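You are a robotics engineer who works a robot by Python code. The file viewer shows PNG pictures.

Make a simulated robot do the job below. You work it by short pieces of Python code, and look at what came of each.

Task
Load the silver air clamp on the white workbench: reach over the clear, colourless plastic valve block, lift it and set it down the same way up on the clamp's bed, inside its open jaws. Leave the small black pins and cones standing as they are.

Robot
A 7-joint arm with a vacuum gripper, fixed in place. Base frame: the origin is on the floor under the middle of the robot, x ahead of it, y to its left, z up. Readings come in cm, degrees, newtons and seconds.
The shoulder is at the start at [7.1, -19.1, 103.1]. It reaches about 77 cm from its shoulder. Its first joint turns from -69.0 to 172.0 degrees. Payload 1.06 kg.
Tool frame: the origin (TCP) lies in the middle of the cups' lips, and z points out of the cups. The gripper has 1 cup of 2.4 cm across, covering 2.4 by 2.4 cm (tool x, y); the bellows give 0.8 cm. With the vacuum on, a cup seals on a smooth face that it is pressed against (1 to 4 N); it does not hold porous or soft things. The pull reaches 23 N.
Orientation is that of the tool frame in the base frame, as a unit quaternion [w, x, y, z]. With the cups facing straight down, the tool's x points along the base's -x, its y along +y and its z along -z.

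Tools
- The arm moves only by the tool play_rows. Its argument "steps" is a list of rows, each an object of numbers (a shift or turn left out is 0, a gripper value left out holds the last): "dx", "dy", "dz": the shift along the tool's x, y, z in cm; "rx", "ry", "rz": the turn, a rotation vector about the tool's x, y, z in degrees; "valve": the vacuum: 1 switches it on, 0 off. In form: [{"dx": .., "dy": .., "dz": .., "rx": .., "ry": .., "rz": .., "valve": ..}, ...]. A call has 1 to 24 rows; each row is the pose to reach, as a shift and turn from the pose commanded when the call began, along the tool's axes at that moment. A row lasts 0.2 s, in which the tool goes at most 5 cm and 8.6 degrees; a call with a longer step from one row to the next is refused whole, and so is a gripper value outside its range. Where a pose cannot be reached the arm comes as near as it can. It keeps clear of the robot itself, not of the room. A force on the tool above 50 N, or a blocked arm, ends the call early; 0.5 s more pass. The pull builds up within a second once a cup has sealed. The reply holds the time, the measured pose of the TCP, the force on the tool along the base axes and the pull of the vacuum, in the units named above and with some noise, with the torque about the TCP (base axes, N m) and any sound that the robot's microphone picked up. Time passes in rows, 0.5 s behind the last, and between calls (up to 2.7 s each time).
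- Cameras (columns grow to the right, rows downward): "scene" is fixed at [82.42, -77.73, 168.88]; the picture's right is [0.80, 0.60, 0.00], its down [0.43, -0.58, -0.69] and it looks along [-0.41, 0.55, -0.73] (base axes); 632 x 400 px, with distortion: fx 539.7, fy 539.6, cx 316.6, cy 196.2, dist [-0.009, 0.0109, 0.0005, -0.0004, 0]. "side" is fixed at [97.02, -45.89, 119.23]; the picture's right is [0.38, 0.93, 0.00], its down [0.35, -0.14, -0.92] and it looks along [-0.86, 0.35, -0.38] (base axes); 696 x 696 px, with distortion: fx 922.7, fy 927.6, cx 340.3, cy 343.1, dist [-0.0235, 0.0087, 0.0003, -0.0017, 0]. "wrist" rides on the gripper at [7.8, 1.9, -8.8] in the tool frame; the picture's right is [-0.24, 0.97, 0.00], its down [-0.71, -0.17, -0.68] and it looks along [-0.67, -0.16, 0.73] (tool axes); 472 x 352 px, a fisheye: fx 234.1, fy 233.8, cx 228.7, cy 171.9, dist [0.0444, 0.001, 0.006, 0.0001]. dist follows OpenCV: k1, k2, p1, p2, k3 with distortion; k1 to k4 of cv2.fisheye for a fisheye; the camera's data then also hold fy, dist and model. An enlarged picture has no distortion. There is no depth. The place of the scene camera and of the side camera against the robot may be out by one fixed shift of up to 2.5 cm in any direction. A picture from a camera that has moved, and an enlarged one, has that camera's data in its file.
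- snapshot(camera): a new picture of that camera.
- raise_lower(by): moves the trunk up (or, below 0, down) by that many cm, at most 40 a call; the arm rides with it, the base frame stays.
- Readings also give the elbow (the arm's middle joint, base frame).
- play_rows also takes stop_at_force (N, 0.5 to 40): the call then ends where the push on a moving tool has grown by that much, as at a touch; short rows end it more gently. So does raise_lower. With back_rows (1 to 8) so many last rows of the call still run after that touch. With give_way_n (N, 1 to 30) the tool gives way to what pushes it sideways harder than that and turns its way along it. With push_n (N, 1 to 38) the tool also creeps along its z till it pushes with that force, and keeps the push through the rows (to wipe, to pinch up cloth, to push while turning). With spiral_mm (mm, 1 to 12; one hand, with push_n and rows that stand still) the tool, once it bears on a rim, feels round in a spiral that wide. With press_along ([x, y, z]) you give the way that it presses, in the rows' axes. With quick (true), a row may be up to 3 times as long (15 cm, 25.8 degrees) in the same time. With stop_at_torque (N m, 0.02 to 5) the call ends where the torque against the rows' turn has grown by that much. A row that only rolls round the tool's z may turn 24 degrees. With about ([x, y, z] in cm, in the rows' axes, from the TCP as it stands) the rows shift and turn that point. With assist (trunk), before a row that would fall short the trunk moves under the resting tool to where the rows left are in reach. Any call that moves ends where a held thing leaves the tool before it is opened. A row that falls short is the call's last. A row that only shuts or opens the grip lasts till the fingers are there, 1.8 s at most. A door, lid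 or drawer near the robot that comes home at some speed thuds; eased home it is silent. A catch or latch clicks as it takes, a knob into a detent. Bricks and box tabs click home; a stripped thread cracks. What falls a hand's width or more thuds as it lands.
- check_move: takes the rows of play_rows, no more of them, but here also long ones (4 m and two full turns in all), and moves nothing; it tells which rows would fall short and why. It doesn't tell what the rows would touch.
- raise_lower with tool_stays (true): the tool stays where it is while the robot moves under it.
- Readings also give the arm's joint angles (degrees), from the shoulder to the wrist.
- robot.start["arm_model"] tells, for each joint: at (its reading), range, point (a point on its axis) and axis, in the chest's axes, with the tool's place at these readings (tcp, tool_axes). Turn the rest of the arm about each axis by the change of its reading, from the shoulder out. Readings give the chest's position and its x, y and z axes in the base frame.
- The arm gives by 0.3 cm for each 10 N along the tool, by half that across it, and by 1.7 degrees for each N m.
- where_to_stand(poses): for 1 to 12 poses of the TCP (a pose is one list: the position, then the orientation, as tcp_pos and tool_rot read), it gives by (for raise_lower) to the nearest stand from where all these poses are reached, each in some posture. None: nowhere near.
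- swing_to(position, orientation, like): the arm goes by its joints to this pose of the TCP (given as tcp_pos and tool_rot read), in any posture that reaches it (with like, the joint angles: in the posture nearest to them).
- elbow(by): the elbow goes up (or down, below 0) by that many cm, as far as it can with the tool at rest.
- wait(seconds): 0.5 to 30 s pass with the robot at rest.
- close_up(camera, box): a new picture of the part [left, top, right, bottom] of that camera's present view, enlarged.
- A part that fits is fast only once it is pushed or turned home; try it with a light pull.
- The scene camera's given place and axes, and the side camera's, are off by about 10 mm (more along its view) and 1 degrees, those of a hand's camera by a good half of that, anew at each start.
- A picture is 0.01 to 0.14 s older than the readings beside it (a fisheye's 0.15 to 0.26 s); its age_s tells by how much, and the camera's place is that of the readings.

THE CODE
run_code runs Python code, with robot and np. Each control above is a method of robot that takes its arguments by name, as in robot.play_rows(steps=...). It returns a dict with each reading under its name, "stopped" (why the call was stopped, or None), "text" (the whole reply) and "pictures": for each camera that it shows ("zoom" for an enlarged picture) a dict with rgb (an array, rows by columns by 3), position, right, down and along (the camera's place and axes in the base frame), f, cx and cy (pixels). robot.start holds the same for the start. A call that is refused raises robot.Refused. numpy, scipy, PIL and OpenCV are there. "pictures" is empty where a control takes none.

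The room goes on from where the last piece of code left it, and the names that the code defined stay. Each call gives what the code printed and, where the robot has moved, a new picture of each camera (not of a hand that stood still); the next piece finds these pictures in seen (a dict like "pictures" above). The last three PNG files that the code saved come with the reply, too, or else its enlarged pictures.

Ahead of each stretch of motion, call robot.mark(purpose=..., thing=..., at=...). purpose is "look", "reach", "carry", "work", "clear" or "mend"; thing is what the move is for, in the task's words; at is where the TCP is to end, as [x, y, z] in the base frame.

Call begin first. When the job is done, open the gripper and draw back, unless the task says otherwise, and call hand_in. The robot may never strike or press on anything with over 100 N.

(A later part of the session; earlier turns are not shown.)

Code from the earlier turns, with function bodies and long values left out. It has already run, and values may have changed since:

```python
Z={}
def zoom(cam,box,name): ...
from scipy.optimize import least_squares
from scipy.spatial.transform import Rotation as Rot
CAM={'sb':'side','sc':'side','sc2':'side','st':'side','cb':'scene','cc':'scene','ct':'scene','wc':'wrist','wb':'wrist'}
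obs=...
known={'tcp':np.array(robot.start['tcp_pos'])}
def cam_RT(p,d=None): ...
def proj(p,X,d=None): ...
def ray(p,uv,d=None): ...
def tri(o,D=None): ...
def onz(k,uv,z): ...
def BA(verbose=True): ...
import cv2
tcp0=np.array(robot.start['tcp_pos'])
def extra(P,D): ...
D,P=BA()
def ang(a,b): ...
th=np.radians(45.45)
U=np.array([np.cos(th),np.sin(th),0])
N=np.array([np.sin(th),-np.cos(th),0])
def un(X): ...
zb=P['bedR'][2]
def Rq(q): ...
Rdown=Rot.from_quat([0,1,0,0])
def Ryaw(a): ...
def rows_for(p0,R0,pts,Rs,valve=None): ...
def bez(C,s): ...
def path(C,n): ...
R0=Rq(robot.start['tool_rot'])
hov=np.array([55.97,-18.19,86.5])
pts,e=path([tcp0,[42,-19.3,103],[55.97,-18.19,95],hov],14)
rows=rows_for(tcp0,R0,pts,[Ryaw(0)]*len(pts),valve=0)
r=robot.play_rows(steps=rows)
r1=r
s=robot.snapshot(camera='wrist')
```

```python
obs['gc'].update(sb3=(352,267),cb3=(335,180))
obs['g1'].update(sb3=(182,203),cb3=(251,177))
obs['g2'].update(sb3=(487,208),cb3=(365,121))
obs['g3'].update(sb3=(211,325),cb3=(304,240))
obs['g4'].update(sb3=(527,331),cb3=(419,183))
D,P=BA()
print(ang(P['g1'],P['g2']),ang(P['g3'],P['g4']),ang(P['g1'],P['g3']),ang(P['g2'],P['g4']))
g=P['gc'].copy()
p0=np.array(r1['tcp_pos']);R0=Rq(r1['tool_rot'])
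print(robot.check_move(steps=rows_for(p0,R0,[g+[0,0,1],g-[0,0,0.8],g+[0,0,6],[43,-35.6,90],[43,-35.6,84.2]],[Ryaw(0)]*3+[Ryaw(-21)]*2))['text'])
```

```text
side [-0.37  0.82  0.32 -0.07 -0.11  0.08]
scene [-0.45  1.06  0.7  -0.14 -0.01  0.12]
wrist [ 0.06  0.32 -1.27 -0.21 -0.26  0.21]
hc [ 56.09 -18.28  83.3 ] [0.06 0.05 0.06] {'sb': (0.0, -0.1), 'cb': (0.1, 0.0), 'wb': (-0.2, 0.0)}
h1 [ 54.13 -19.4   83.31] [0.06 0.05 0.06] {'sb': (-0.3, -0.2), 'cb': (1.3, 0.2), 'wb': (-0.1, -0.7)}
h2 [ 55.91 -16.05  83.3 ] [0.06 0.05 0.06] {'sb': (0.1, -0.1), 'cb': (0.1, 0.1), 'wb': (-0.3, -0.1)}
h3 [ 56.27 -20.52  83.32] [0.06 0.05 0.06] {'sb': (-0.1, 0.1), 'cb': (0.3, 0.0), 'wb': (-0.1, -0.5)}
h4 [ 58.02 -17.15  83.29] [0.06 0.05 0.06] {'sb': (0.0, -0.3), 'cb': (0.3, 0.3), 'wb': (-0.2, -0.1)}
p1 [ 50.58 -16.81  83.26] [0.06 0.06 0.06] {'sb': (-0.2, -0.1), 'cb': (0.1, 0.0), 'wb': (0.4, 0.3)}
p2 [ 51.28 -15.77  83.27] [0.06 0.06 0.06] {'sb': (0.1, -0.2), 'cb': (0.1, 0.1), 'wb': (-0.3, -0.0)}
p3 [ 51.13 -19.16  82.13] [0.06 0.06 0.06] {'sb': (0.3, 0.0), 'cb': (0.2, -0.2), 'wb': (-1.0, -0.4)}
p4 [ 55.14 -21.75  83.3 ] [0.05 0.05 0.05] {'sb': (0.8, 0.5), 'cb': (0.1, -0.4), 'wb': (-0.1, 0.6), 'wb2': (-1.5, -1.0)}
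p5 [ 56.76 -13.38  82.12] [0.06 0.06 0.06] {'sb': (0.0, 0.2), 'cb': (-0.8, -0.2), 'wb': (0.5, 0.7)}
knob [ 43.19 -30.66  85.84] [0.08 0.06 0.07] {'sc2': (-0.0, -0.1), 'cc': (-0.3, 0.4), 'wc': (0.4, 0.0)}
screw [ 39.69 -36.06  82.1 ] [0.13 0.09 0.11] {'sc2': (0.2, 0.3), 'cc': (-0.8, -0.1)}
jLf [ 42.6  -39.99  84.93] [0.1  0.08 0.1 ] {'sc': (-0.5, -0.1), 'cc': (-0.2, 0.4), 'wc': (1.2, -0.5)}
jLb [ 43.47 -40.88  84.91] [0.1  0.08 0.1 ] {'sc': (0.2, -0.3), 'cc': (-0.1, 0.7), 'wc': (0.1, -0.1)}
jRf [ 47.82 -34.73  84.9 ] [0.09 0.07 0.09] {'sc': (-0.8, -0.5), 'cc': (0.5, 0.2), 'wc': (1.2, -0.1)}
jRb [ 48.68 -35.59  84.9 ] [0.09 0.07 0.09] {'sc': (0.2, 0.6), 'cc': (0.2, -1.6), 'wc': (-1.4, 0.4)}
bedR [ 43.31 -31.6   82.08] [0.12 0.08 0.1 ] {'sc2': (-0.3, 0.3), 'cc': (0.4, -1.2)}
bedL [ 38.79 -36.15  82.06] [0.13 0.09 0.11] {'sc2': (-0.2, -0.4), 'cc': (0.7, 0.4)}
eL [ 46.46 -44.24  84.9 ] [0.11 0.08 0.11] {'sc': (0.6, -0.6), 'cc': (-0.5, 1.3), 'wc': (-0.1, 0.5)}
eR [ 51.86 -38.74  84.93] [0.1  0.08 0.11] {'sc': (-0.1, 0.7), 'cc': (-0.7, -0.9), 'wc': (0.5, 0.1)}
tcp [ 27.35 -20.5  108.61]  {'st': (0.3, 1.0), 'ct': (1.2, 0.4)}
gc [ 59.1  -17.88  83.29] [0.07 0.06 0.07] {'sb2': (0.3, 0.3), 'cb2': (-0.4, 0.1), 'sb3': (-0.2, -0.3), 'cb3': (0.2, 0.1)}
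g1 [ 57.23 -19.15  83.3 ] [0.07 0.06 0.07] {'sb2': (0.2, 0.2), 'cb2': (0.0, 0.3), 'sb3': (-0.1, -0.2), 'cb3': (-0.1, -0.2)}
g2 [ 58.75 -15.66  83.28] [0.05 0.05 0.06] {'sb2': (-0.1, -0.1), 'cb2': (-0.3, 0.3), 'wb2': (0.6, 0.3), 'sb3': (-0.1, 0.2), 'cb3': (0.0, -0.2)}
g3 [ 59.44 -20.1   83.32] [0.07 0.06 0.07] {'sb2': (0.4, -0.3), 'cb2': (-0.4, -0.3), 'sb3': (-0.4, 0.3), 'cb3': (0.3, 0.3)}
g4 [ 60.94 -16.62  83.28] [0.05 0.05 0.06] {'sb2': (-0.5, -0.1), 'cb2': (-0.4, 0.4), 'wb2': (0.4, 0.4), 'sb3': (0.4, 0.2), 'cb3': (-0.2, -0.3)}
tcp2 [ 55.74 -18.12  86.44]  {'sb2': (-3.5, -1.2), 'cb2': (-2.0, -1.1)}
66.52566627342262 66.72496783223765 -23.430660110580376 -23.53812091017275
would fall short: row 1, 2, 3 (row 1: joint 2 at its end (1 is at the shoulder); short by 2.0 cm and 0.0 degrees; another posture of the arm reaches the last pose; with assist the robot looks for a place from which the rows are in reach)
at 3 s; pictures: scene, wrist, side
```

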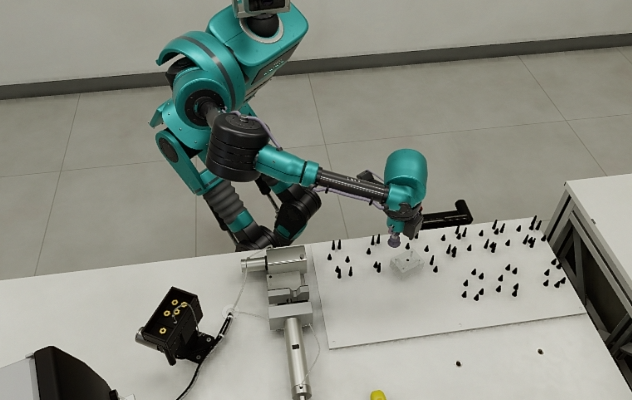

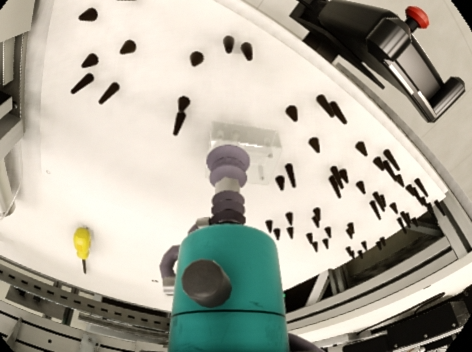

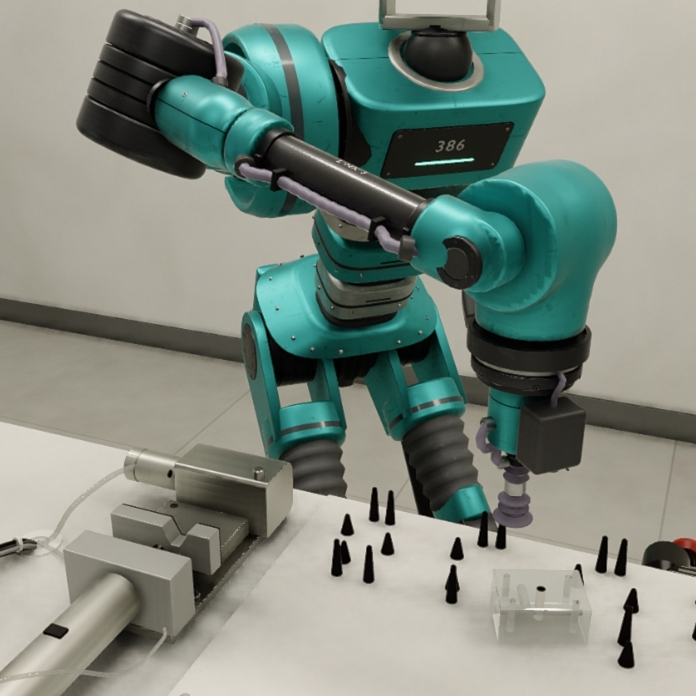

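```python
am=robot.start['arm_model']
Cp=np.array(r1['chest position']);Ca=np.array(r1['chest axes']).T
def fk(q,Cp=Cp,Ca=Ca):
    T=np.eye(4);el=None
    for i in range(7):
        a=np.array(am['axis'][i]);p=np.array(am['point'][i])
        if i==3: el=(T@np.r_[p,1])[:3]
        R=Rot.from_rotvec(a/np.linalg.norm(a)*np.radians(q[i]-am['at'][i])).as_matrix()
        M=np.eye(4);M[:3,:3]=R;M[:3,3]=p-R@p;T=T@M
    return Cp+Ca@(T@np.r_[am['tcp'],1])[:3], Ca@T[:3,:3]@np.array(am['tool_axes']).T, Cp+Ca@el
q1=np.array(r1['joint angles']);print(fk(q1))
def ik(p,R,ez,q0):
    def f(q):
        a,b,e=fk(q);return np.r_[a-p,30*(Rot.from_matrix(b)*R.inv()).as_rotvec(),e[2]-ez]
    s=least_squares(f,q0);return s.x,s.cost
for nm,p,R in (('now',p0,Ryaw(0)),('pick',g,Ryaw(0)),('lift',g+[0,0,5],Ryaw(0)),('place',np.array([43,-35.6,84.5]),Ryaw(-21))):
    q=q1.copy();print(nm)
    for ez in np.arange(110,93,-2):
        q,c=ik(p,R,ez,q);print(ez,q.round(0),round(c,3),fk(q)[2].round(1))
def quat(R): x,y,z,w=R.as_quat();return [w,x,y,z]
print(robot.where_to_stand(poses=[list(map(float,list(g)+quat(Ryaw(0)))),list(map(float,[43,-35.6,84.5]+quat(Ryaw(-21))))])['text'])
```

```text
(array([ 55.79381644, -18.26941143,  86.43983447]), array([[-1.00005413,  0.00109722, -0.00149921],
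       [ 0.00109744,  0.99999867,  0.00199845],
       [ 0.00150043,  0.00192885, -1.00005347]]), array([ 32.90463471, -33.70215145, 109.70498462]))
now
110 [ -40.  147.   58.   67.  -67.   77. -153.] 0.0 [ 32.9 -33.6 110. ]
108 [ -46.  145.   68.   66.  -74.   82. -151.] 0.0 [ 33.  -34.2 108. ]
106 [ -51.  144.   79.   66.  -82.   87. -150.] 0.0 [ 33.1 -34.6 106. ]
104 [ -57.  144.   90.   66.  -89.   91. -150.] 0.0 [ 33.2 -34.7 104. ]
102 [ -62.  144.  100.   66.  -96.   96. -150.] 0.0 [ 33.2 -34.6 102. ]
100 [ -68.  145.  111.   66. -103.  101. -151.] 0.0 [ 33.3 -34.2 100. ]
98 [ -73.  147.  121.   67. -111.  106. -152.] 0.0 [ 33.3 -33.6  98. ]
96 [ -78.  150.  132.   68. -119.  111. -154.] 0.0 [ 33.3 -32.6  96. ]
94 [ -82.  153.  143.   69. -128.  116. -158.] 0.0 [ 33.4 -31.4  94. ]
pick
110 [ -40.  157.   41.   56.  -50.   69. -163.] 0.0 [ 34.8 -29.4 110. ]
108 [ -45.  154.   54.   54.  -62.   74. -160.] 0.0 [ 34.8 -30.5 108. ]
106 [ -50.  152.   67.   53.  -72.   79. -158.] 0.0 [ 34.8 -31.2 106. ]
104 [ -56.  151.   79.   53.  -82.   84. -157.] 0.0 [ 34.8 -31.6 104. ]
102 [ -61.  150.   92.   53.  -92.   89. -157.] 0.0 [ 34.7 -31.7 102. ]
100 [ -67.  151.  105.   53. -102.   95. -157.] 0.0 [ 34.7 -31.5 100. ]
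98 [ -72.  152.  118.   54. -112.  100. -159.] 0.0 [ 34.6 -31.   98. ]
96 [ -77.  155.  130.   55. -123.  105. -161.] 0.0 [ 34.5 -30.2  96. ]
94 [ -82.  158.  143.   57. -135.  110. -164.] 0.0 [ 34.3 -29.   94. ]
lift
110 [ -41.  153.   57.   54.  -62.   80. -160.] 0.0 [ 34.3 -30.6 110. ]
108 [ -46.  152.   70.   53.  -73.   85. -158.] 0.0 [ 34.5 -31.2 108. ]
106 [ -52.  151.   83.   53.  -83.   90. -157.] 0.0 [ 34.7 -31.5 106. ]
104 [ -57.  151.   96.   52.  -93.   96. -157.] 0.0 [ 34.8 -31.5 104. ]
102 [ -63.  151.  108.   53. -103.  101. -158.] 0.0 [ 34.9 -31.3 102. ]
100 [ -68.  153.  121.   53. -114.  106. -159.] 0.0 [ 35.  -30.7 100. ]
98 [ -73.  156.  134.   55. -125.  111. -161.] 0.0 [ 35.1 -29.7  98. ]
96 [ -78.  160.  148.   57. -138.  117. -165.] 0.0 [ 35.1 -28.3  96. ]
94 [ -82.  165.  162.   60. -153.  122. -171.] 0.0 [ 35.1 -26.3  94. ]
place
110 [ -16.  112.   34.   95.  -76.   74. -142.] 0.0 [ 18.2 -46.6 110. ]
108 [ -25.  109.   46.   94.  -80.   78. -141.] 0.0 [ 18.  -47.1 108. ]
106 [ -36.  107.   62.   94.  -84.   83. -140.] 0.0 [ 17.8 -47.4 106. ]
104 [ -51.  105.   80.   94.  -88.   87. -140.] 0.0 [ 17.7 -47.6 104. ]
102 [ -67.  105.  100.   94.  -92.   92. -140.] 0.0 [ 17.7 -47.6 102. ]
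100 [ -82.  107.  118.   94.  -96.   96. -140.] 0.0 [ 17.8 -47.4 100. ]
98 [ -93.  109.  134.   94. -100.  101. -141.] 0.0 [ 17.9 -47.1  98. ]
96 [-102.  112.  146.   95. -104.  106. -142.] 0.0 [ 18.1 -46.6  96. ]
94 [-108.  116.  156.   95. -109.  110. -143.] 0.0 [ 18.4 -45.8  94. ]
by: -10.0
at 3 s; pictures: scene, wrist, side
```

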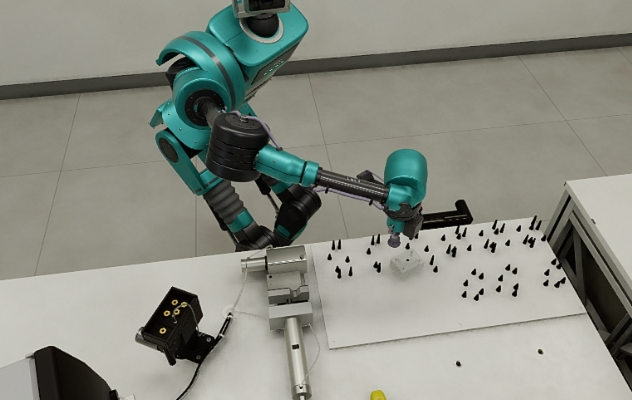

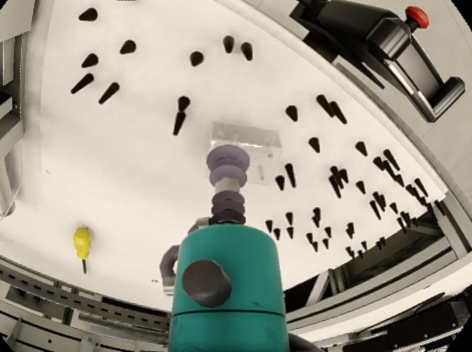

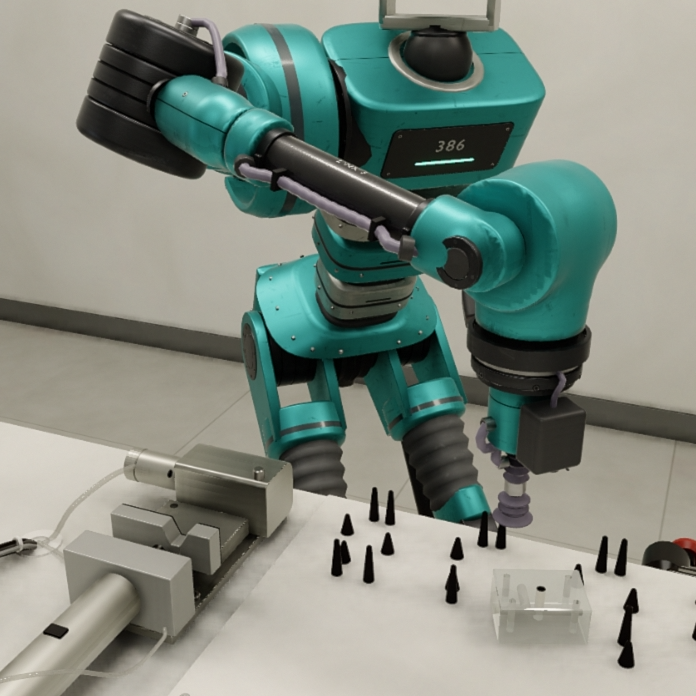

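```python
def pose(p,R): return list(map(float,list(p)+quat(R)))
for dx in (-3,-1,0,1,2,3,5):
    ps=[pose(g+[dx,0,-0.7],Ryaw(0)),pose(g+[dx,0,5],Ryaw(0)),pose([43,-35.6,84.2],Ryaw(-21)),pose([43,-35.6,95],Ryaw(-21))]
    print(dx,robot.where_to_stand(poses=ps)['text'],robot.where_to_stand(poses=ps[:2])['text'],robot.where_to_stand(poses=ps[2:])['text'])
```

```text
-3 by: -10.0 by: -10.0 by: 0.0
-1 by: -10.0 by: -10.0 by: 0.0
0 by: -10.0 by: -10.0 by: 0.0
1 by: -10.0 by: -10.0 by: 0.0
2 by: -10.0 by: -10.0 by: 0.0
3 by: -10.0 by: -10.0 by: 0.0
5 by: None by: None by: 0.0
at 3 s; pictures: scene, wrist, side
```

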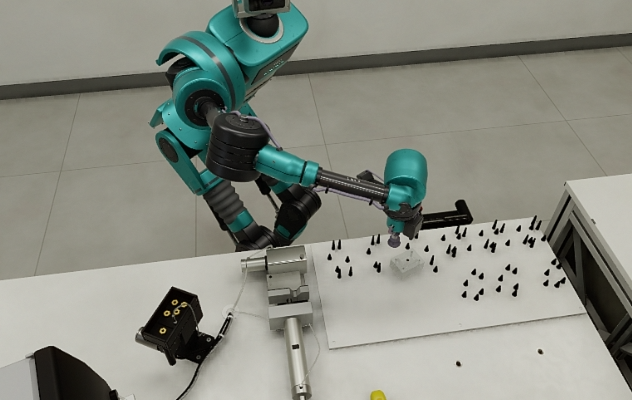

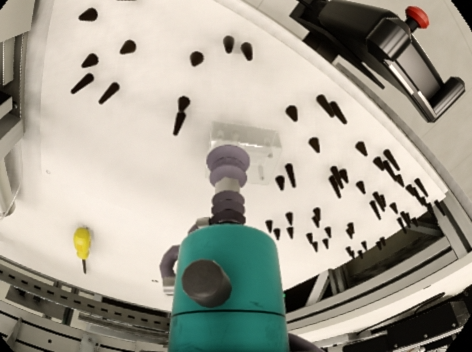

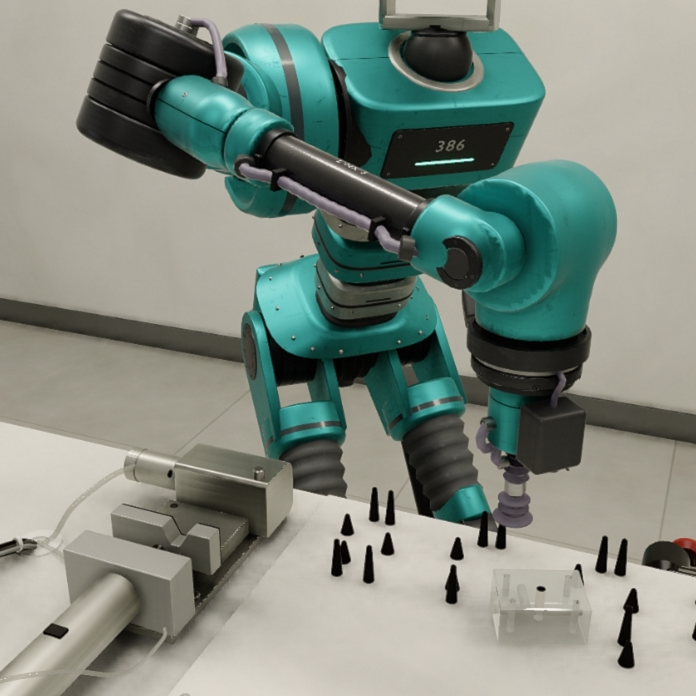

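```python
for dz in (3,0,-0.7):
    print(dz,robot.check_move(steps=rows_for(p0,R0,[g+[0,0,dz]],[Ryaw(0)]))['text'])
ptsx=[p0+(g+[0,0,1]-p0)*s for s in np.linspace(0.1,1,10)]+[g+[0,0,1]]*6+[g]
print(robot.check_move(steps=rows_for(p0,R0,ptsx,[Ryaw(0)]*len(ptsx)))['text'])
for z in (95,83,73,63):
    print(z,[(x,robot.where_to_stand(poses=[pose([x,-17.9,z],Ryaw(0))])['text']) for x in (50,53,56,59,62,64,66,69)])
```

```text
3 would fall short: row 1 (row 1: joint 2 at its end (1 is at the shoulder); short by 1.8 cm and 0.0 degrees; another posture of the arm reaches the last pose; with assist the robot looks for a place from which the rows are in reach)
0 would fall short: row 1 (row 1: joint 2 at its end (1 is at the shoulder); short by 2.3 cm and 0.0 degrees; another posture of the arm reaches the last pose; with assist the robot looks for a place from which the rows are in reach)
-0.7 would fall short: row 1 (row 1: joint 2 at its end (1 is at the shoulder); short by 2.6 cm and 0.0 degrees; another posture of the arm reaches the last pose; with assist the robot looks for a place from which the rows are in reach)
would fall short: row 6, 7, 8, 9, 10, 11, 12, 13, 14, 15, 16, 17 (row 6: joint 2 at its end (1 is at the shoulder); short by 0.5 cm and 0.0 degrees; another posture of the arm reaches the last pose; with assist the robot looks for a place from which the rows are in reach)
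95 [(50, 'by: 0.0'), (53, 'by: 0.0'), (56, 'by: 0.0'), (59, 'by: 0.0'), (62, 'by: 0.0'), (64, 'by: None'), (66, 'by: None'), (69, 'by: None')]
83 [(50, 'by: 0.0'), (53, 'by: 0.0'), (56, 'by: -10.0'), (59, 'by: -10.0'), (62, 'by: -10.0'), (64, 'by: -10.0'), (66, 'by: None'), (69, 'by: None')]
73 [(50, 'by: 0.0'), (53, 'by: 0.0'), (56, 'by: -10.0'), (59, 'by: -20.0'), (62, 'by: -20.0'), (64, 'by: -20.0'), (66, 'by: -20.0'), (69, 'by: None')]
63 [(50, 'by: -10.0'), (53, 'by: -10.0'), (56, 'by: -20.0'), (59, 'by: -20.0'), (62, 'by: -30.0'), (64, 'by: -30.0'), (66, 'by: -30.0'), (69, 'by: -30.0')]
at 3 s; pictures: scene, wrist, side
```

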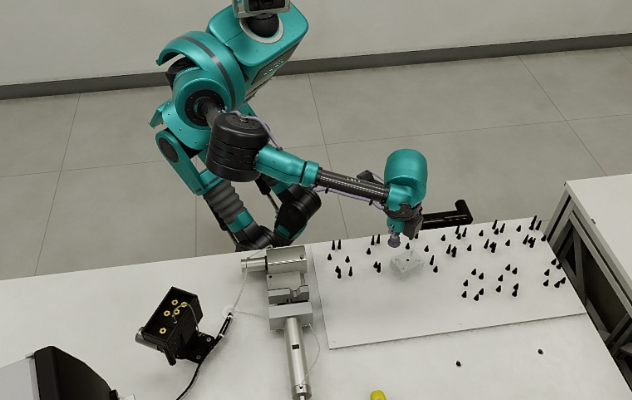

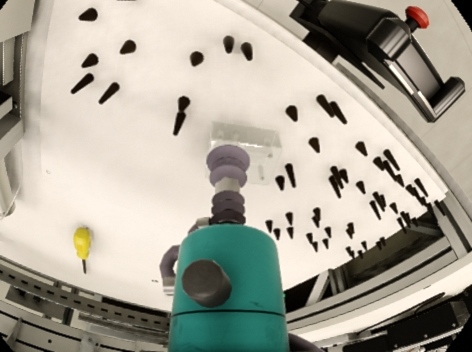

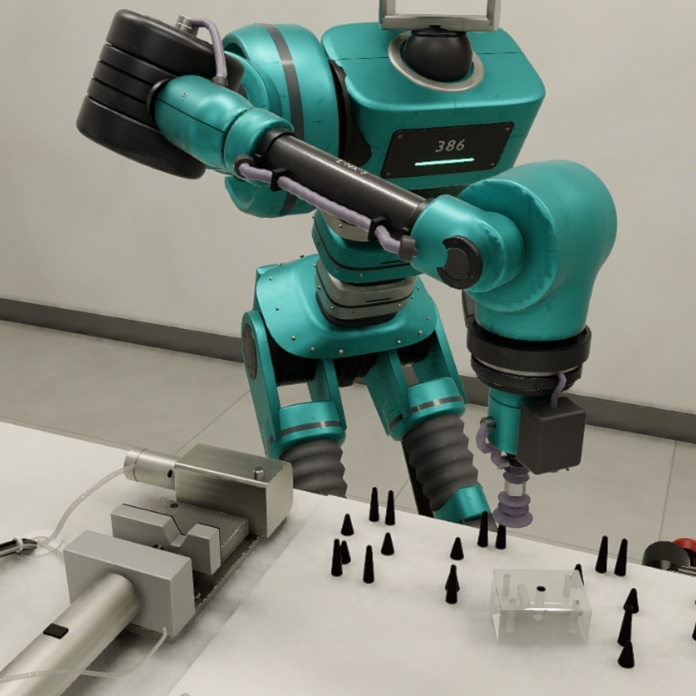

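```python
try:
    print(robot.check_move(steps=rows_for(p0,R0,[g+[0,0,1],g],[Ryaw(0)]*2),assist='trunk')['text'])
except Exception as ex: print('ex',ex)
for z in (95,85,78,70):
    for x in (63,64,65,66,67,68,70):
        print(z,x,robot.check_move(steps=rows_for(p0,R0,[[x,-19,z]],[Ryaw(0)]))['text'][70:230])
```

```text
would fall short: row 1, 2 (row 1: joint 2 at its end (1 is at the shoulder); short by 2.0 cm and 0.0 degrees; another posture of the arm reaches the last pose; with assist the robot looks for a place from which the rows are in reach)
95 63 er); short by 8.6 cm and 0.0 degrees; another posture of the arm reaches the last pose; with assist the robot looks for a place from which the rows are in reach
95 64 er); short by 9.5 cm and 0.0 degrees; another posture of the arm reaches the last pose; with assist the robot looks for a place from which the rows are in reach
95 65 er); short by 10.3 cm and 0.0 degrees; another posture of the arm reaches the last pose; with assist the robot looks for a place from which the rows are in reac
95 66 er); short by 11.2 cm and 0.0 degrees; no clear posture reaches the last pose from here; it does with the tool turned by [0.0, -15.0, 0.0] degrees about the bas
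95 67 er); short by 12.1 cm and 0.0 degrees; no clear posture reaches the last pose from here; it does with the tool turned by [21.0, -21.0, 0.0] degrees about the ba
95 68 er); short by 13.1 cm and 0.0 degrees; no clear posture reaches the last pose from here; it does with the tool turned by [0.0, -30.0, 0.0] degrees about the bas
95 70 er); short by 14.6 cm and 0.0 degrees; no clear posture reaches the last pose from here; it does with the tool turned by [0.0, -30.0, 0.0] degrees about the bas
85 63 er); short by 5.7 cm and 0.0 degrees; another posture of the arm reaches the last pose; with assist the robot looks for a place from which the rows are in reach
85 64 er); short by 6.7 cm and 0.0 degrees; another posture of the arm reaches the last pose; with assist the robot looks for a place from which the rows are in reach
85 65 er); short by 7.6 cm and 0.0 degrees; another posture of the arm reaches the last pose; with assist the robot looks for a place from which the rows are in reach
85 66 er); short by 8.7 cm and 0.0 degrees; another posture of the arm reaches the last pose; with assist the robot looks for a place from which the rows are in reach
85 67 er); short by 9.7 cm and 0.0 degrees; the last pose is in reach with the trunk moved by -5.0 cm; with assist the robot looks for a place from which the rows are
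85 68 er); short by 10.7 cm and 0.0 degrees; no clear posture reaches the last pose from here; it does with the tool turned by [21.0, -21.0, 0.0] degrees about the ba
85 70 er); short by 12.6 cm and 0.0 degrees; no clear posture reaches the last pose from here; it does with the tool turned by [0.0, -30.0, 0.0] degrees about the bas
78 63 er); short by 8.4 cm and 0.0 degrees; another posture of the arm reaches the last pose; with assist the robot looks for a place from which the rows are in reach
78 64 er); short by 9.3 cm and 0.0 degrees; another posture of the arm reaches the last pose; with assist the robot looks for a place from which the rows are in reach
78 65 er); short by 10.1 cm and 0.0 degrees; another posture of the arm reaches the last pose; with assist the robot looks for a place from which the rows are in reac
78 66 er); short by 11.0 cm and 0.0 degrees; another posture of the arm reaches the last pose; with assist the robot looks for a place from which the rows are in reac
78 67 er); short by 11.7 cm and 0.0 degrees; the last pose is in reach with the trunk moved by -5.0 cm; with assist the robot looks for a place from which the rows ar
78 68 er); short by 12.9 cm and 0.0 degrees; the last pose is in reach with the trunk moved by -10.0 cm; with assist the robot looks for a place from which the rows a
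78 70 er); short by 14.5 cm and 0.0 degrees; no clear posture reaches the last pose from here; it does with the tool turned by [0.0, -30.0, 0.0] degrees about the bas
70 63 er); short by 13.5 cm and 0.0 degrees; another posture of the arm reaches the last pose; with assist the robot looks for a place from which the rows are in reac
70 64 er); short by 14.4 cm and 0.0 degrees; another posture of the arm reaches the last pose; with assist the robot looks for a place from which the rows are in reac
70 65 er); short by 15.2 cm and 0.0 degrees; the last pose is in reach with the trunk moved by -15.0 cm; with assist the robot looks for a place from which the rows a
70 66 er); short by 16.1 cm and 0.0 degrees; the last pose is in reach with the trunk moved by -5.0 cm; with assist the robot looks for a place from which the rows ar
70 67 er); short by 16.8 cm and 0.0 degrees; the last pose is in reach with the trunk moved by -10.0 cm; with assist the robot looks for a place from which the rows a
70 68 er); short by 17.4 cm and 0.0 degrees; the last pose is in reach with the trunk moved by -10.0 cm; with assist the robot looks for a place from which the rows a
70 70 er); short by 19.1 cm and 0.0 degrees; the last pose is in reach with the trunk moved by -20.0 cm; with assist the robot looks for a place from which the rows a
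at 3 s; pictures: scene, wrist, side
```

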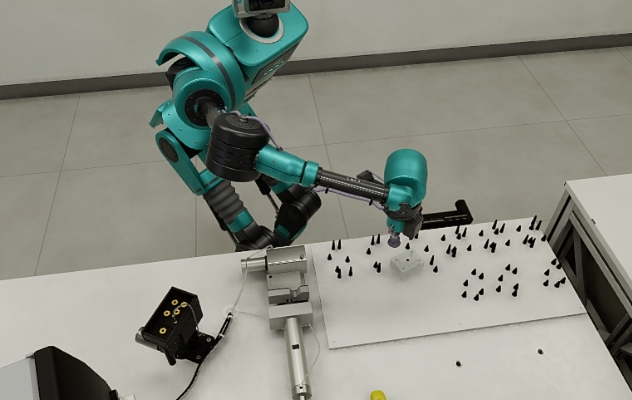

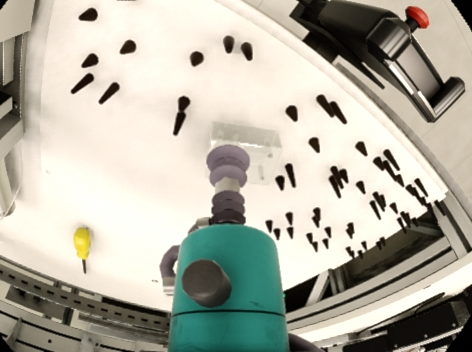

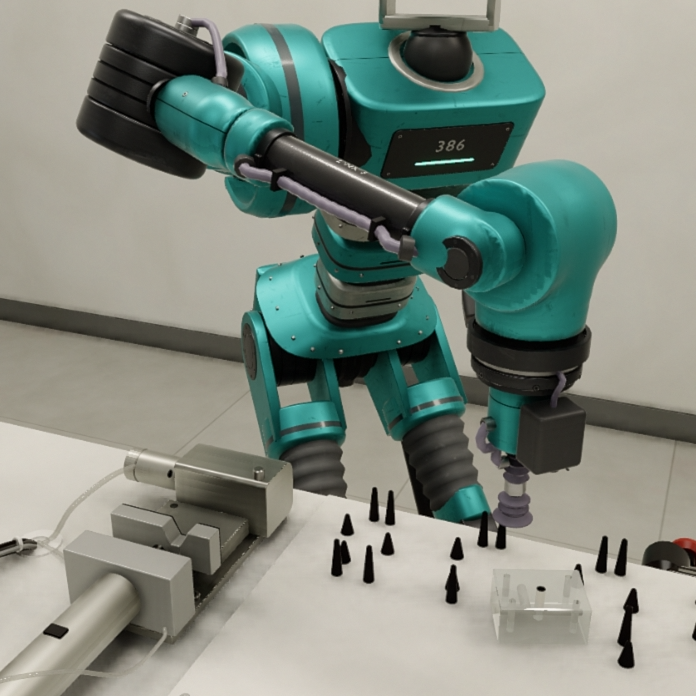

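```python
def Rlean(a,az=30,yaw=0):
    d=np.array([np.cos(np.radians(az)),np.sin(np.radians(az)),0])
    ax=np.cross([0,0,-1],d)
    return Rot.from_rotvec(ax*np.radians(a))*Ryaw(yaw)
from scipy.spatial.transform import Slerp
for a in (3,4,5,6,7):
    Rl=Rlean(a);sl=Slerp([0,1],Rot.concatenate([R0,Rl]))
    pp,e=path([p0,g+[0,0,3],g+[0,0,1]],6)
    pp=list(pp)+[g,g-[0,0,.5],g+[0,0,2],g+[-.5,-.5,4]]
    print(a,robot.check_move(steps=rows_for(p0,R0,pp,[sl(s) for s in e]+[Rl]*4))['text'][:140])
def minq2(p,R,d):
    Ca2=Rot.from_euler('y',d*0.8,degrees=True).as_matrix()@Ca; Cp2=Cp+[0.24*d,0,-d]
    best=None;q=q1.copy()
    for q3 in range(60,111,10):
        def f(q):
            a,b,e=fk(q,Cp2,Ca2);return np.r_[a-p,30*(Rot.from_matrix(b)*R.inv()).as_rotvec(),q[2]-q3]
        q=least_squares(f,q).x
        if best is None or q[1]<best[1]:best=q
    return best.round(1),fk(best,Cp2,Ca2)[2].round(1)
for d in (0,6,10,13):
    for a in (0,2):
        print(d,a,minq2(g,Rlean(a),d))
    print('  place',minq2(np.array([43,-35.6,84.5]),Ryaw(-21),d))
```

```text
3 would fall short: row 4, 5, 6, 7, 8, 9 (row 4: joint 2 at its end (1 is at the shoulder); short by 1.0 cm and 1.0 degrees; another posture o
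4 would fall short: row 4, 5, 6, 7, 8, 9 (row 4: joint 2 at its end (1 is at the shoulder); short by 0.6 cm and 0.0 degrees; another posture o
5 every row is in reach
6 every row is in reach
7 every row is in reach
0 0 (array([ -60.2,  150.4,   90. ,   52.8,  -90.6,   88.5, -156.8]), array([ 34.7, -31.7, 102.3]))
0 2 (array([ -60.3,  148.9,   90. ,   55.2,  -90.5,   86.5, -155.9]), array([ 34.4, -32.4, 102.3]))
  place (array([ -59.1,  105.1,   90. ,   94.1,  -90.1,   89.6, -139.8]), array([ 17.7, -47.6, 103. ]))
6 0 (array([ -48.9,  148.1,   90. ,   57.7,  -87.8,   94.5, -154.1]), array([ 35.5, -32.8,  99.3]))
6 2 (array([ -48.8,  146.7,   90. ,   59.9,  -87.6,   92.5, -153.3]), array([ 35.1, -33.4,  99.3]))
  place (array([ -44.8,  103.6,   90. ,   96.2,  -86.9,   98.6, -139. ]), array([ 18.2, -47.9,  98.5]))
10 0 (array([ -41.2,  147.5,   90. ,   59.1,  -85.7,   98.4, -153.1]), array([ 36. , -33.1,  97.3]))
10 2 (array([ -41.1,  146.1,   90. ,   61.2,  -85.5,   96.4, -152.3]), array([ 35.6, -33.7,  97.3]))
  place (array([ -35.1,  103.7,   90. ,   96.1,  -84.6,  104.6, -138.5]), array([ 18.9, -47.9,  95.5]))
13 0 (array([ -35.4,  147.4,   90. ,   59.2,  -84.2,  101.4, -152.8]), array([ 36.3, -33.1,  95.8]))
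13 2 (array([ -35.3,  146.1,   90. ,   61.4,  -83.9,   99.4, -152. ]), array([ 36. , -33.7,  95.7]))
  place (array([ -27.9,  104.3,   90. ,   95.3,  -82.9,  109.1, -138.2]), array([ 19.6, -47.8,  93.4]))
at 3 s; pictures: scene, wrist, side
```

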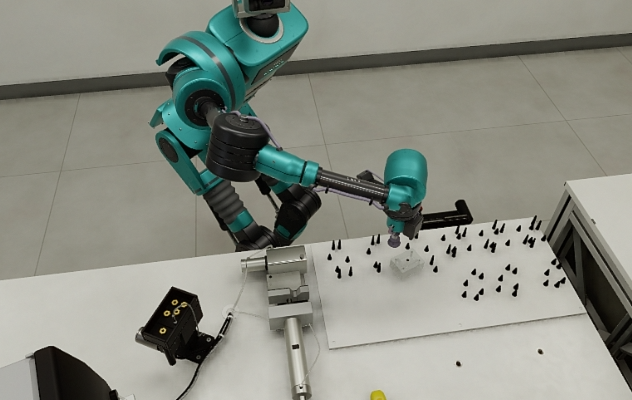

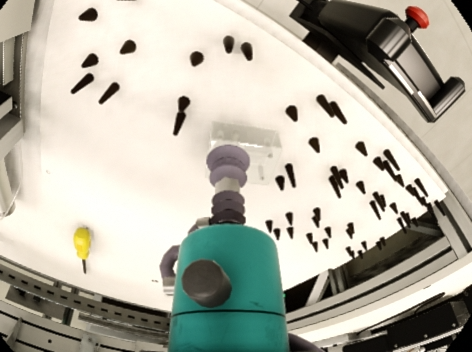

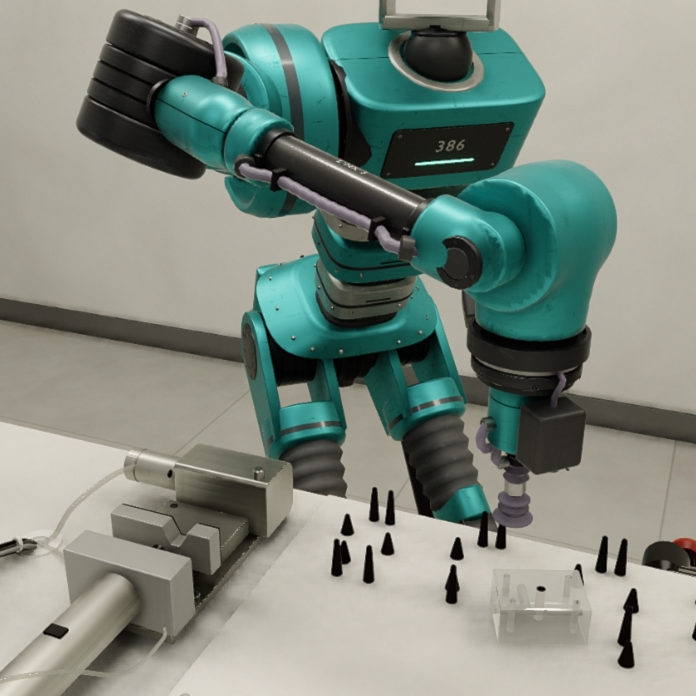

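```python
robot.mark(purpose='reach',thing='clear plastic valve block',at=[float(v) for v in g.round(2)])
r=robot.raise_lower(by=-8,tool_stays=True)
print(r['text']); r2=r
p0=np.array(r['tcp_pos']);R0=Rq(r['tool_rot'])
Cp=np.array(r['chest position']);Ca=np.array(r['chest axes']).T;q1=np.array(r['joint angles'])
for a in (0,1,2,3,4):
    Rl=Rlean(a);sl=Slerp([0,1],Rot.concatenate([R0,Rl]))
    pp,e=path([p0,g+[0,0,3],g+[0,0,1]],6)
    pp=list(pp)+[g,g-[0,0,.5],g+[0,0,2],g+[-.5,-.5,4]]
    print(a,minq2(g,Rl,0),robot.check_move(steps=rows_for(p0,R0,pp,[sl(s) for s in e]+[Rl]*4))['text'][:140])
```

```text
time: 5.0
tcp_pos: [55.75, -18.16, 86.44]
tool_rot: [-0.001, 0.0, 1.0, 0.001]
wrist_force: [0.0, 0.3, 1.1]
wrist_torque: [0.02, 0.0, -0.02]
pull: 0.1
joint angles: [-29.7, 145.4, 62.3, 68.4, -66.4, 85.9, -152.0]
elbow: [33.09, -34.2, 105.68]
trunk travel left (down, up): [-24.6, 24.7]
chest position: [6.78, 0.05, 97.09]
chest axes: [[0.8121, 0.0, -0.5836], [0.0, 1.0, 0.0], [0.5836, 0.0, 0.8121]]
0 (array([ -48.2,  148.2,   90. ,   57.1,  -87.4,   95.5, -154.6]), array([ 35.4, -32.5,  98.8])) would fall short: row 4, 5, 6, 7, 8, 9, 10 (row 4: joint 2 at its end (1 is at the shoulder); short by 1.1 cm and 0.0 degrees; another postu
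1 (array([ -48.2,  147.5,   90. ,   58.2,  -87.3,   94.5, -154.1]), array([ 35.2, -32.9,  98.8])) would fall short: row 4, 5, 6, 7, 8, 9, 10 (row 4: joint 2 at its end (1 is at the shoulder); short by 0.8 cm and 0.0 degrees; another postu
2 (array([ -48.2,  146.8,   90. ,   59.3,  -87.2,   93.5, -153.7]), array([ 35.1, -33.2,  98.8])) would fall short: row 4, 5, 6, 7, 9 (row 4: joint 2 at its end (1 is at the shoulder); short by 0.4 cm and 0.0 degrees; another posture of t
3 (array([ -48.2,  146.1,   90. ,   60.4,  -87.1,   92.5, -153.3]), array([ 34.9, -33.5,  98.8])) every row is in reach
4 (array([ -48.2,  145.4,   90. ,   61.5,  -87. ,   91.5, -152.9]), array([ 34.7, -33.8,  98.7])) every row is in reach
at 5 s; pictures: scene, wrist, side
```

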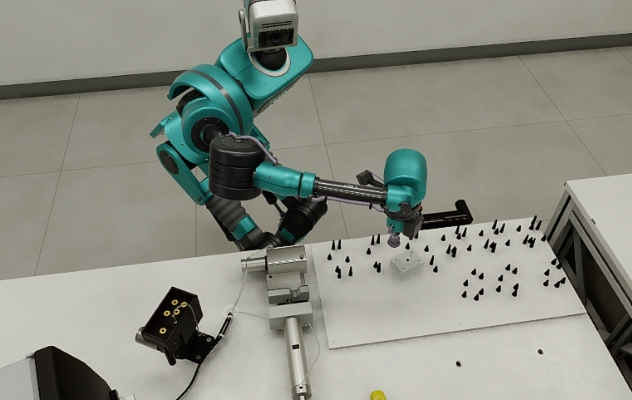

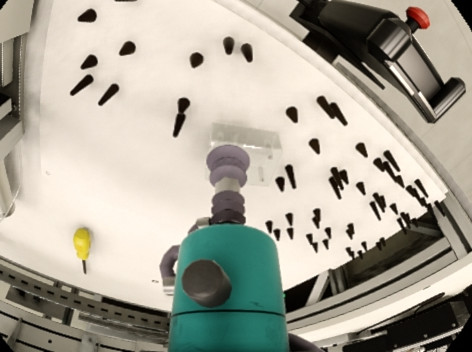

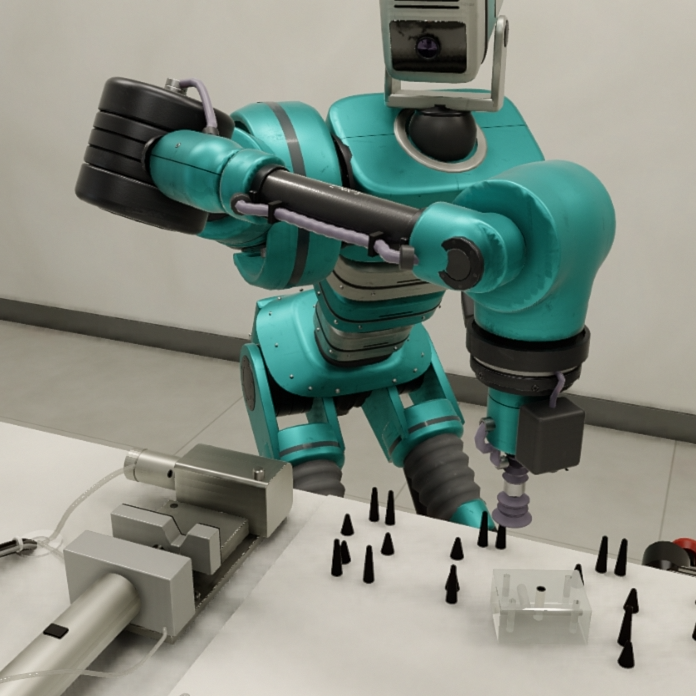

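```python
robot.mark(purpose='reach',thing='clear plastic valve block',at=[float(v) for v in g.round(2)])
Rl=Rlean(3.5);sl=Slerp([0,1],Rot.concatenate([R0,Rl]))
pp,e=path([p0,g+[0,0,3],g+[0,0,0.9]],6)
r=robot.play_rows(steps=rows_for(p0,R0,pp,[sl(s) for s in e]));print(r['text'])
p=np.array(r['tcp_pos']);R=Rq(r['tool_rot'])
if np.linalg.norm((p-g)[:2])<0.35:
    pp=[p+(g-[0,0,0.5]-p)*s for s in (0.3,0.55,0.75,0.9,1.0)]
    r=robot.play_rows(steps=rows_for(p,R,pp,[R]*5,valve=1),stop_at_force=3);print(r['text'])
r3=r
zoom('side',[470,520,620,670],'sb4')
zoom('scene',[365,230,445,285],'cb4')
```

```text
time: 6.6
tcp_pos: [59.11, -17.85, 84.16]
tool_rot: [0.026, 0.0, 1.0, 0.013]
wrist_force: [0.3, 0.9, 0.3]
wrist_torque: [-0.01, -0.01, 0.01]
pull: 0.0
joint angles: [-42.2, 146.6, 80.8, 60.1, -80.0, 89.5, -153.9]
elbow: [34.64, -33.38, 100.79]
joints allow a turn about the tool's z of: [320.0, -10.0]
trunk travel left (down, up): [-24.6, 24.7]
chest position: [6.77, 0.12, 96.64]
chest axes: [[0.8104, 0.0, -0.5859], [0.0, 1.0, 0.0], [0.5859, 0.0, 0.8104]]
time: 7.9
tcp_pos: [59.02, -17.91, 83.36]
tool_rot: [0.024, 0.0, 1.0, 0.013]
wrist_force: [0.0, -0.2, 1.1]
wrist_torque: [-0.04, 0.03, 0.02]
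pull: 22.8
joint angles: [-42.7, 146.4, 80.1, 60.6, -80.0, 88.5, -153.7]
elbow: [34.72, -33.57, 100.27]
joints allow a turn about the tool's z of: [320.0, -10.0]
trunk travel left (down, up): [-24.6, 24.7]
chest position: [6.77, 0.12, 96.63]
chest axes: [[0.8104, 0.0, -0.5859], [0.0, 1.0, 0.0], [0.5859, 0.0, 0.8104]]
stopped in row 4: the force on the tool changed by as much as was asked; the commanded pose now lies on the row's line, as far along as the tool got
sb4 (696, 696, 3) {'position': array([ 97.02, -45.89, 119.23]), 'right': array([0.3769, 0.9263, 0.    ]), 'down': array([ 0.355 , -0.1445, -0.9236]), 'along': array([-0.8555,  0.3481, -0.3833]), 'f': 4237.0, 'cx': -597.1, 'cy': -807.4, 'age_s': 0.088}
cb4 (396, 632, 3) {'position': array([ 82.42, -77.73, 168.88]), 'right': array([0.8016, 0.5979, 0.    ]), 'down': array([ 0.435 , -0.5832, -0.686 ]), 'along': array([-0.4101,  0.5499, -0.7276]), 'f': 3879.9, 'cx': -319.9, 'cy': -242.8, 'age_s': 0.058}
at 8 s; pictures: scene, wrist, side, sb4.png, cb4.png
```

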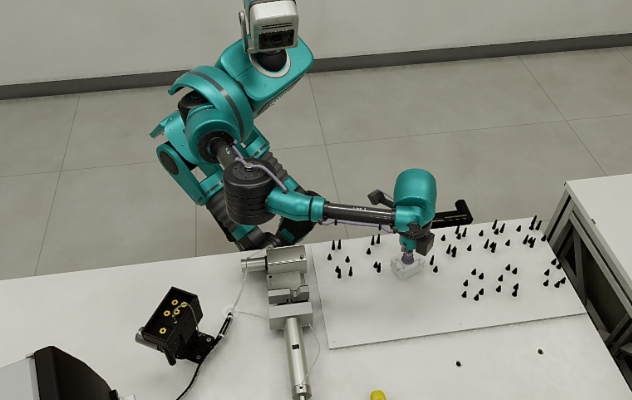

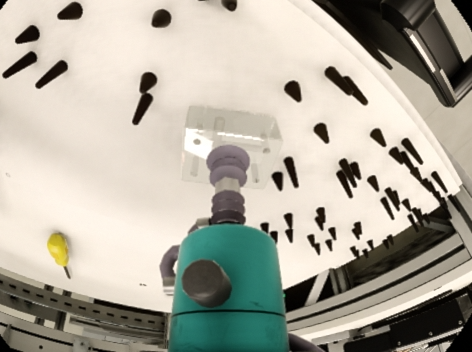

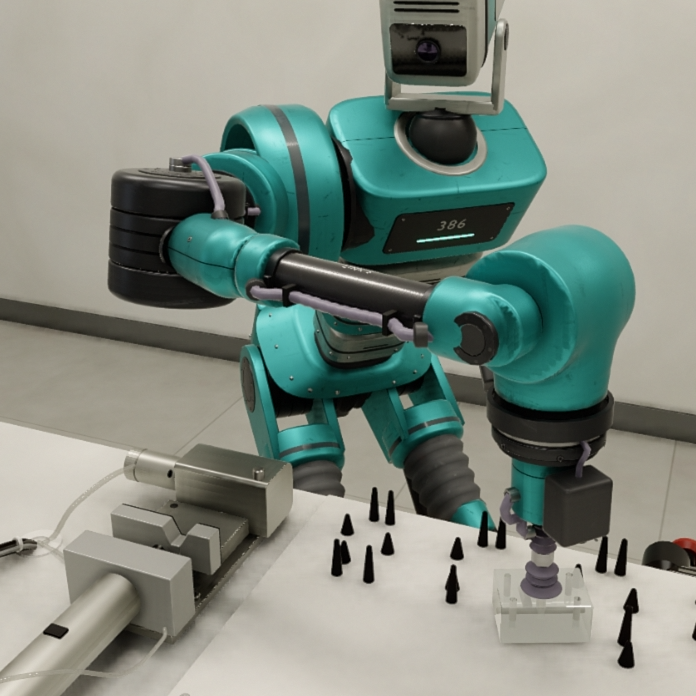

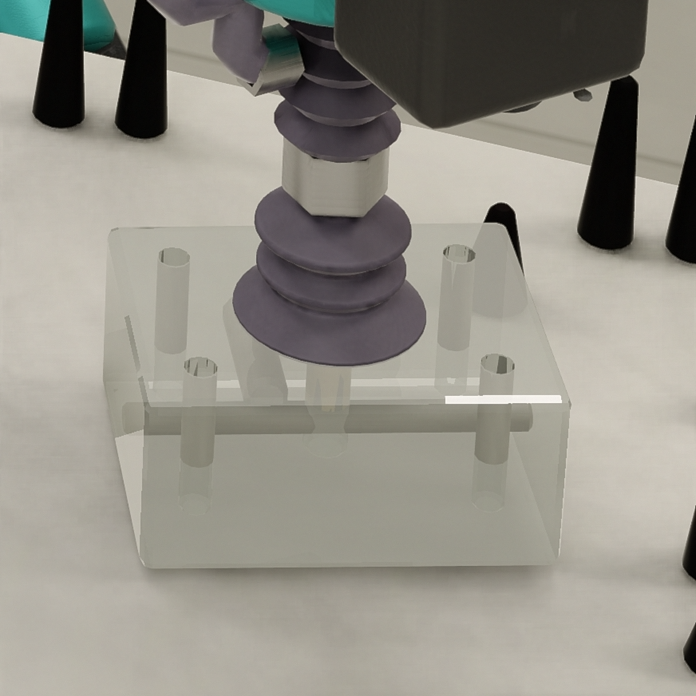

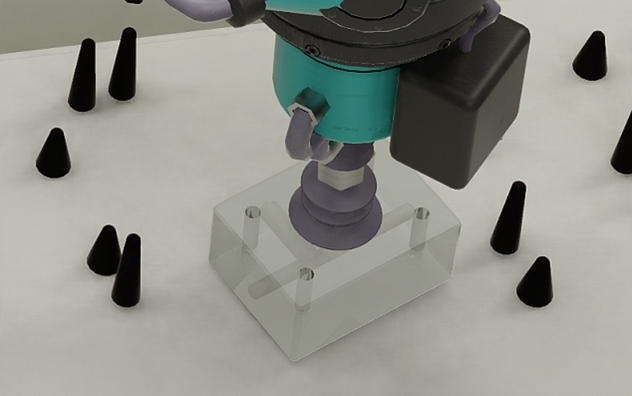

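```python
CAM.update(sb4='side',cb4='scene')
H=[tri(o,D) for o in ({'sb4':(173,257),'cb4':(253,212)},{'sb4':(200,367),'cb4':(306,274)},{'sb4':(497,363),'cb4':(422,213)})]
p=np.array(r3['tcp_pos']);R=Rq(r3['tool_rot'])
print(np.round(H,2)); Ht=R.inv().apply(np.array(H)-p);print(Ht.round(2),(Ht[0]+Ht[2])/2)
Hb=Ryaw(0).apply(Ht);print(ang(Hb[1],Hb[2]),ang(Hb[0],Hb[1]))
print('clamp',ang(P['jLf'],P['jRf']),ang(P['bedL'],P['bedR']),ang(P['eL'],P['eR']))
th=np.radians(45.3); U=np.array([np.cos(th),np.sin(th),0]); N=np.array([np.sin(th),-np.cos(th),0])
for n in ['bedL','bedR','jLf','jRf','screw','knob']: print(n,un(P[n]))
zb=P['bedR'][2]
print('bed front',un(onz('wc',(132,253),zb)),un(onz('wc',(268,306),zb)))
print('bottom',tri({'sb':(553,531),'cb':(413,238)},D),tri({'sb':(125,506),'cb':(274,295)},D))
tgt=4.95*U+55.6*N+[0,0,zb+2.48];print(tgt)
Rp=Ryaw(45.3-66.6)
hov=tgt.copy();hov[2]=88.9
pp,e=path([p,p+[-0.3,-0.3,8],p+[-3,-3,9],hov+[1,1,3],hov],16)
sl=Slerp([0,1],Rot.concatenate([R,Rp]))
es=np.clip((e-0.15)/0.8,0,1);es=es*es*(3-2*es)
print(np.c_[pp,es].round(2))
rows=rows_for(p,R,pp,[sl(s) for s in es],valve=1)
print(robot.check_move(steps=rows+rows_for(p,R,[tgt-[0,0,.5]],[Rp]))['text'])
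```

```text
[[ 57.27 -19.12  83.35]
 [ 59.46 -20.07  83.41]
 [ 60.98 -16.6   83.55]]
[[ 1.75 -1.2  -0.1 ]
 [-0.44 -2.16 -0.09]
 [-1.96  1.32 -0.06]] [-0.10636773  0.05629263 -0.08217065]
66.34399137683513 -23.497269832464898
clamp 45.20668689340272 45.14195123456694 45.49162320485693
bedL [ 1.59 53.   82.06]
bedR [ 8.   53.02 82.08]
jLf [ 1.55 58.41 84.93]
jRf [ 8.95 58.42 84.9 ]
screw [ 2.29 53.57 82.1 ]
knob [ 8.59 52.27 85.84]
bed front [ 1.58 57.82 82.08] [ 8.02 57.6  82.08]
bottom [ 59.02222638 -16.83464624  80.77663533] [ 56.60553792 -21.53724125  80.83821737]
[ 43.00225453 -35.59028808  84.56426346]
[[ 5.901e+01 -1.792e+01  8.368e+01  0.000e+00]
 [ 5.895e+01 -1.799e+01  8.460e+01  0.000e+00]
 [ 5.876e+01 -1.817e+01  8.600e+01  0.000e+00]
 [ 5.828e+01 -1.868e+01  8.770e+01  0.000e+00]
 [ 5.728e+01 -1.975e+01  8.931e+01  3.000e-02]
 [ 5.581e+01 -2.135e+01  9.040e+01  1.100e-01]
 [ 5.411e+01 -2.323e+01  9.102e+01  2.400e-01]
 [ 5.231e+01 -2.522e+01  9.130e+01  4.100e-01]
 [ 5.051e+01 -2.723e+01  9.137e+01  5.800e-01]
 [ 4.877e+01 -2.917e+01  9.126e+01  7.400e-01]
 [ 4.715e+01 -3.099e+01  9.102e+01  8.700e-01]
 [ 4.571e+01 -3.260e+01  9.068e+01  9.500e-01]
 [ 4.451e+01 -3.393e+01  9.023e+01  9.900e-01]
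 [ 4.363e+01 -3.492e+01  8.971e+01  1.000e+00]
 [ 4.313e+01 -3.546e+01  8.917e+01  1.000e+00]
 [ 4.300e+01 -3.559e+01  8.890e+01  1.000e+00]]
every row is in reach
at 8 s; pictures: scene, wrist, side
```

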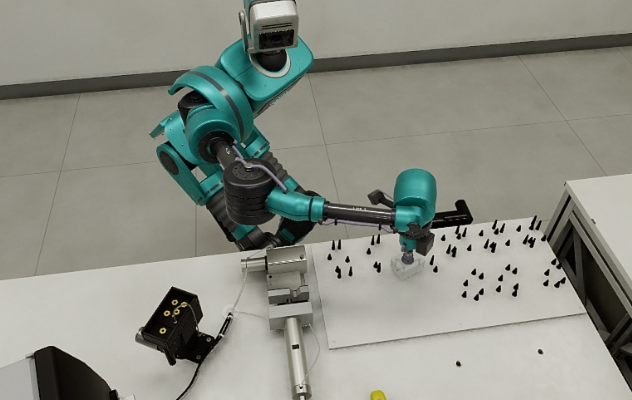

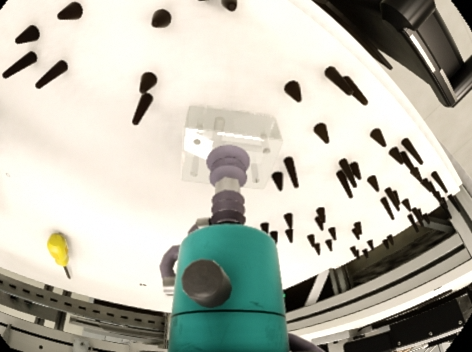

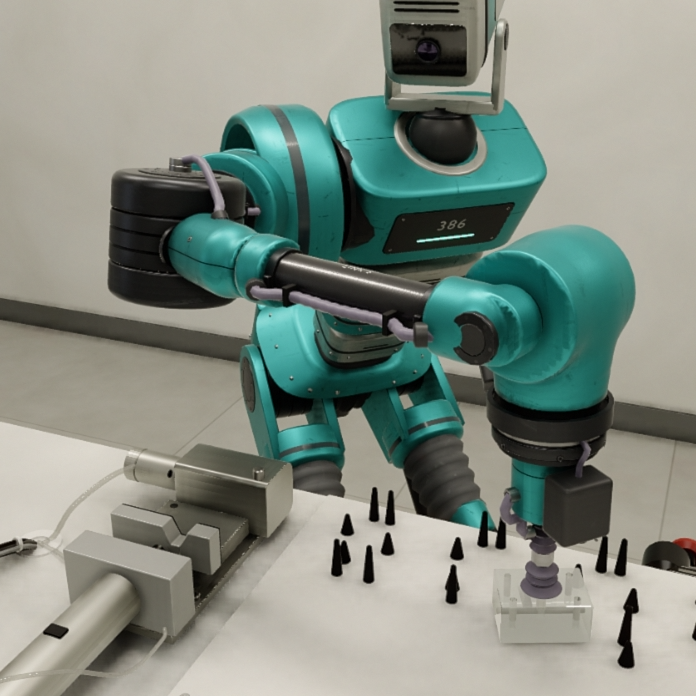

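```python
S=robot.start['pictures']
def und(pic,uv):
    K=np.array([[pic['f'],0,pic['cx']],[0,pic['fy'],pic['cy']],[0,0,1]]);a=np.array([[uv]],float)
    n=cv2.fisheye.undistortPoints(a,K,pic['dist']) if pic['model']=='fisheye' else cv2.undistortPoints(a,K,pic['dist'])
    return n[0,0]*pic['f']+[pic['cx'],pic['cy']]
Z['S0']=S['scene'];Z['W0']=S['wrist'];CAM.update(S0='scene',W0='wrist')
print('box',tri({'S0':und(S['scene'],(171,315)),'W0':und(S['wrist'],(57,181))},D))
print('foot',tri({'S0':und(S['scene'],(200,350)),'W0':und(S['wrist'],(84,134))},D))
Cp=np.array(r3['chest position']);Ca=np.array(r3['chest axes']).T;q1=np.array(r3['joint angles'])
print(minq2(tgt,Rp,0))
zoom('scene',[100,260,290,380],'cx')
```

```text
box [ 37.08202822 -56.26765867  92.81707049]
foot [ 36.93906353 -54.86258127  79.17476435]
(array([ -42.7,  104. ,   90. ,   95.1,  -86.2,  100.8, -139.2]), array([ 18.3, -47.6,  97.5]))
cx (396, 632, 3) {'position': array([ 82.42, -77.73, 168.88]), 'right': array([0.8016, 0.5979, 0.    ]), 'down': array([ 0.435 , -0.5832, -0.686 ]), 'along': array([-0.4101,  0.5499, -0.7276]), 'f': 1777.5, 'cx': 716.6, 'cy': -210.2, 'age_s': 0.058}
at 8 s; pictures: cx.png
```

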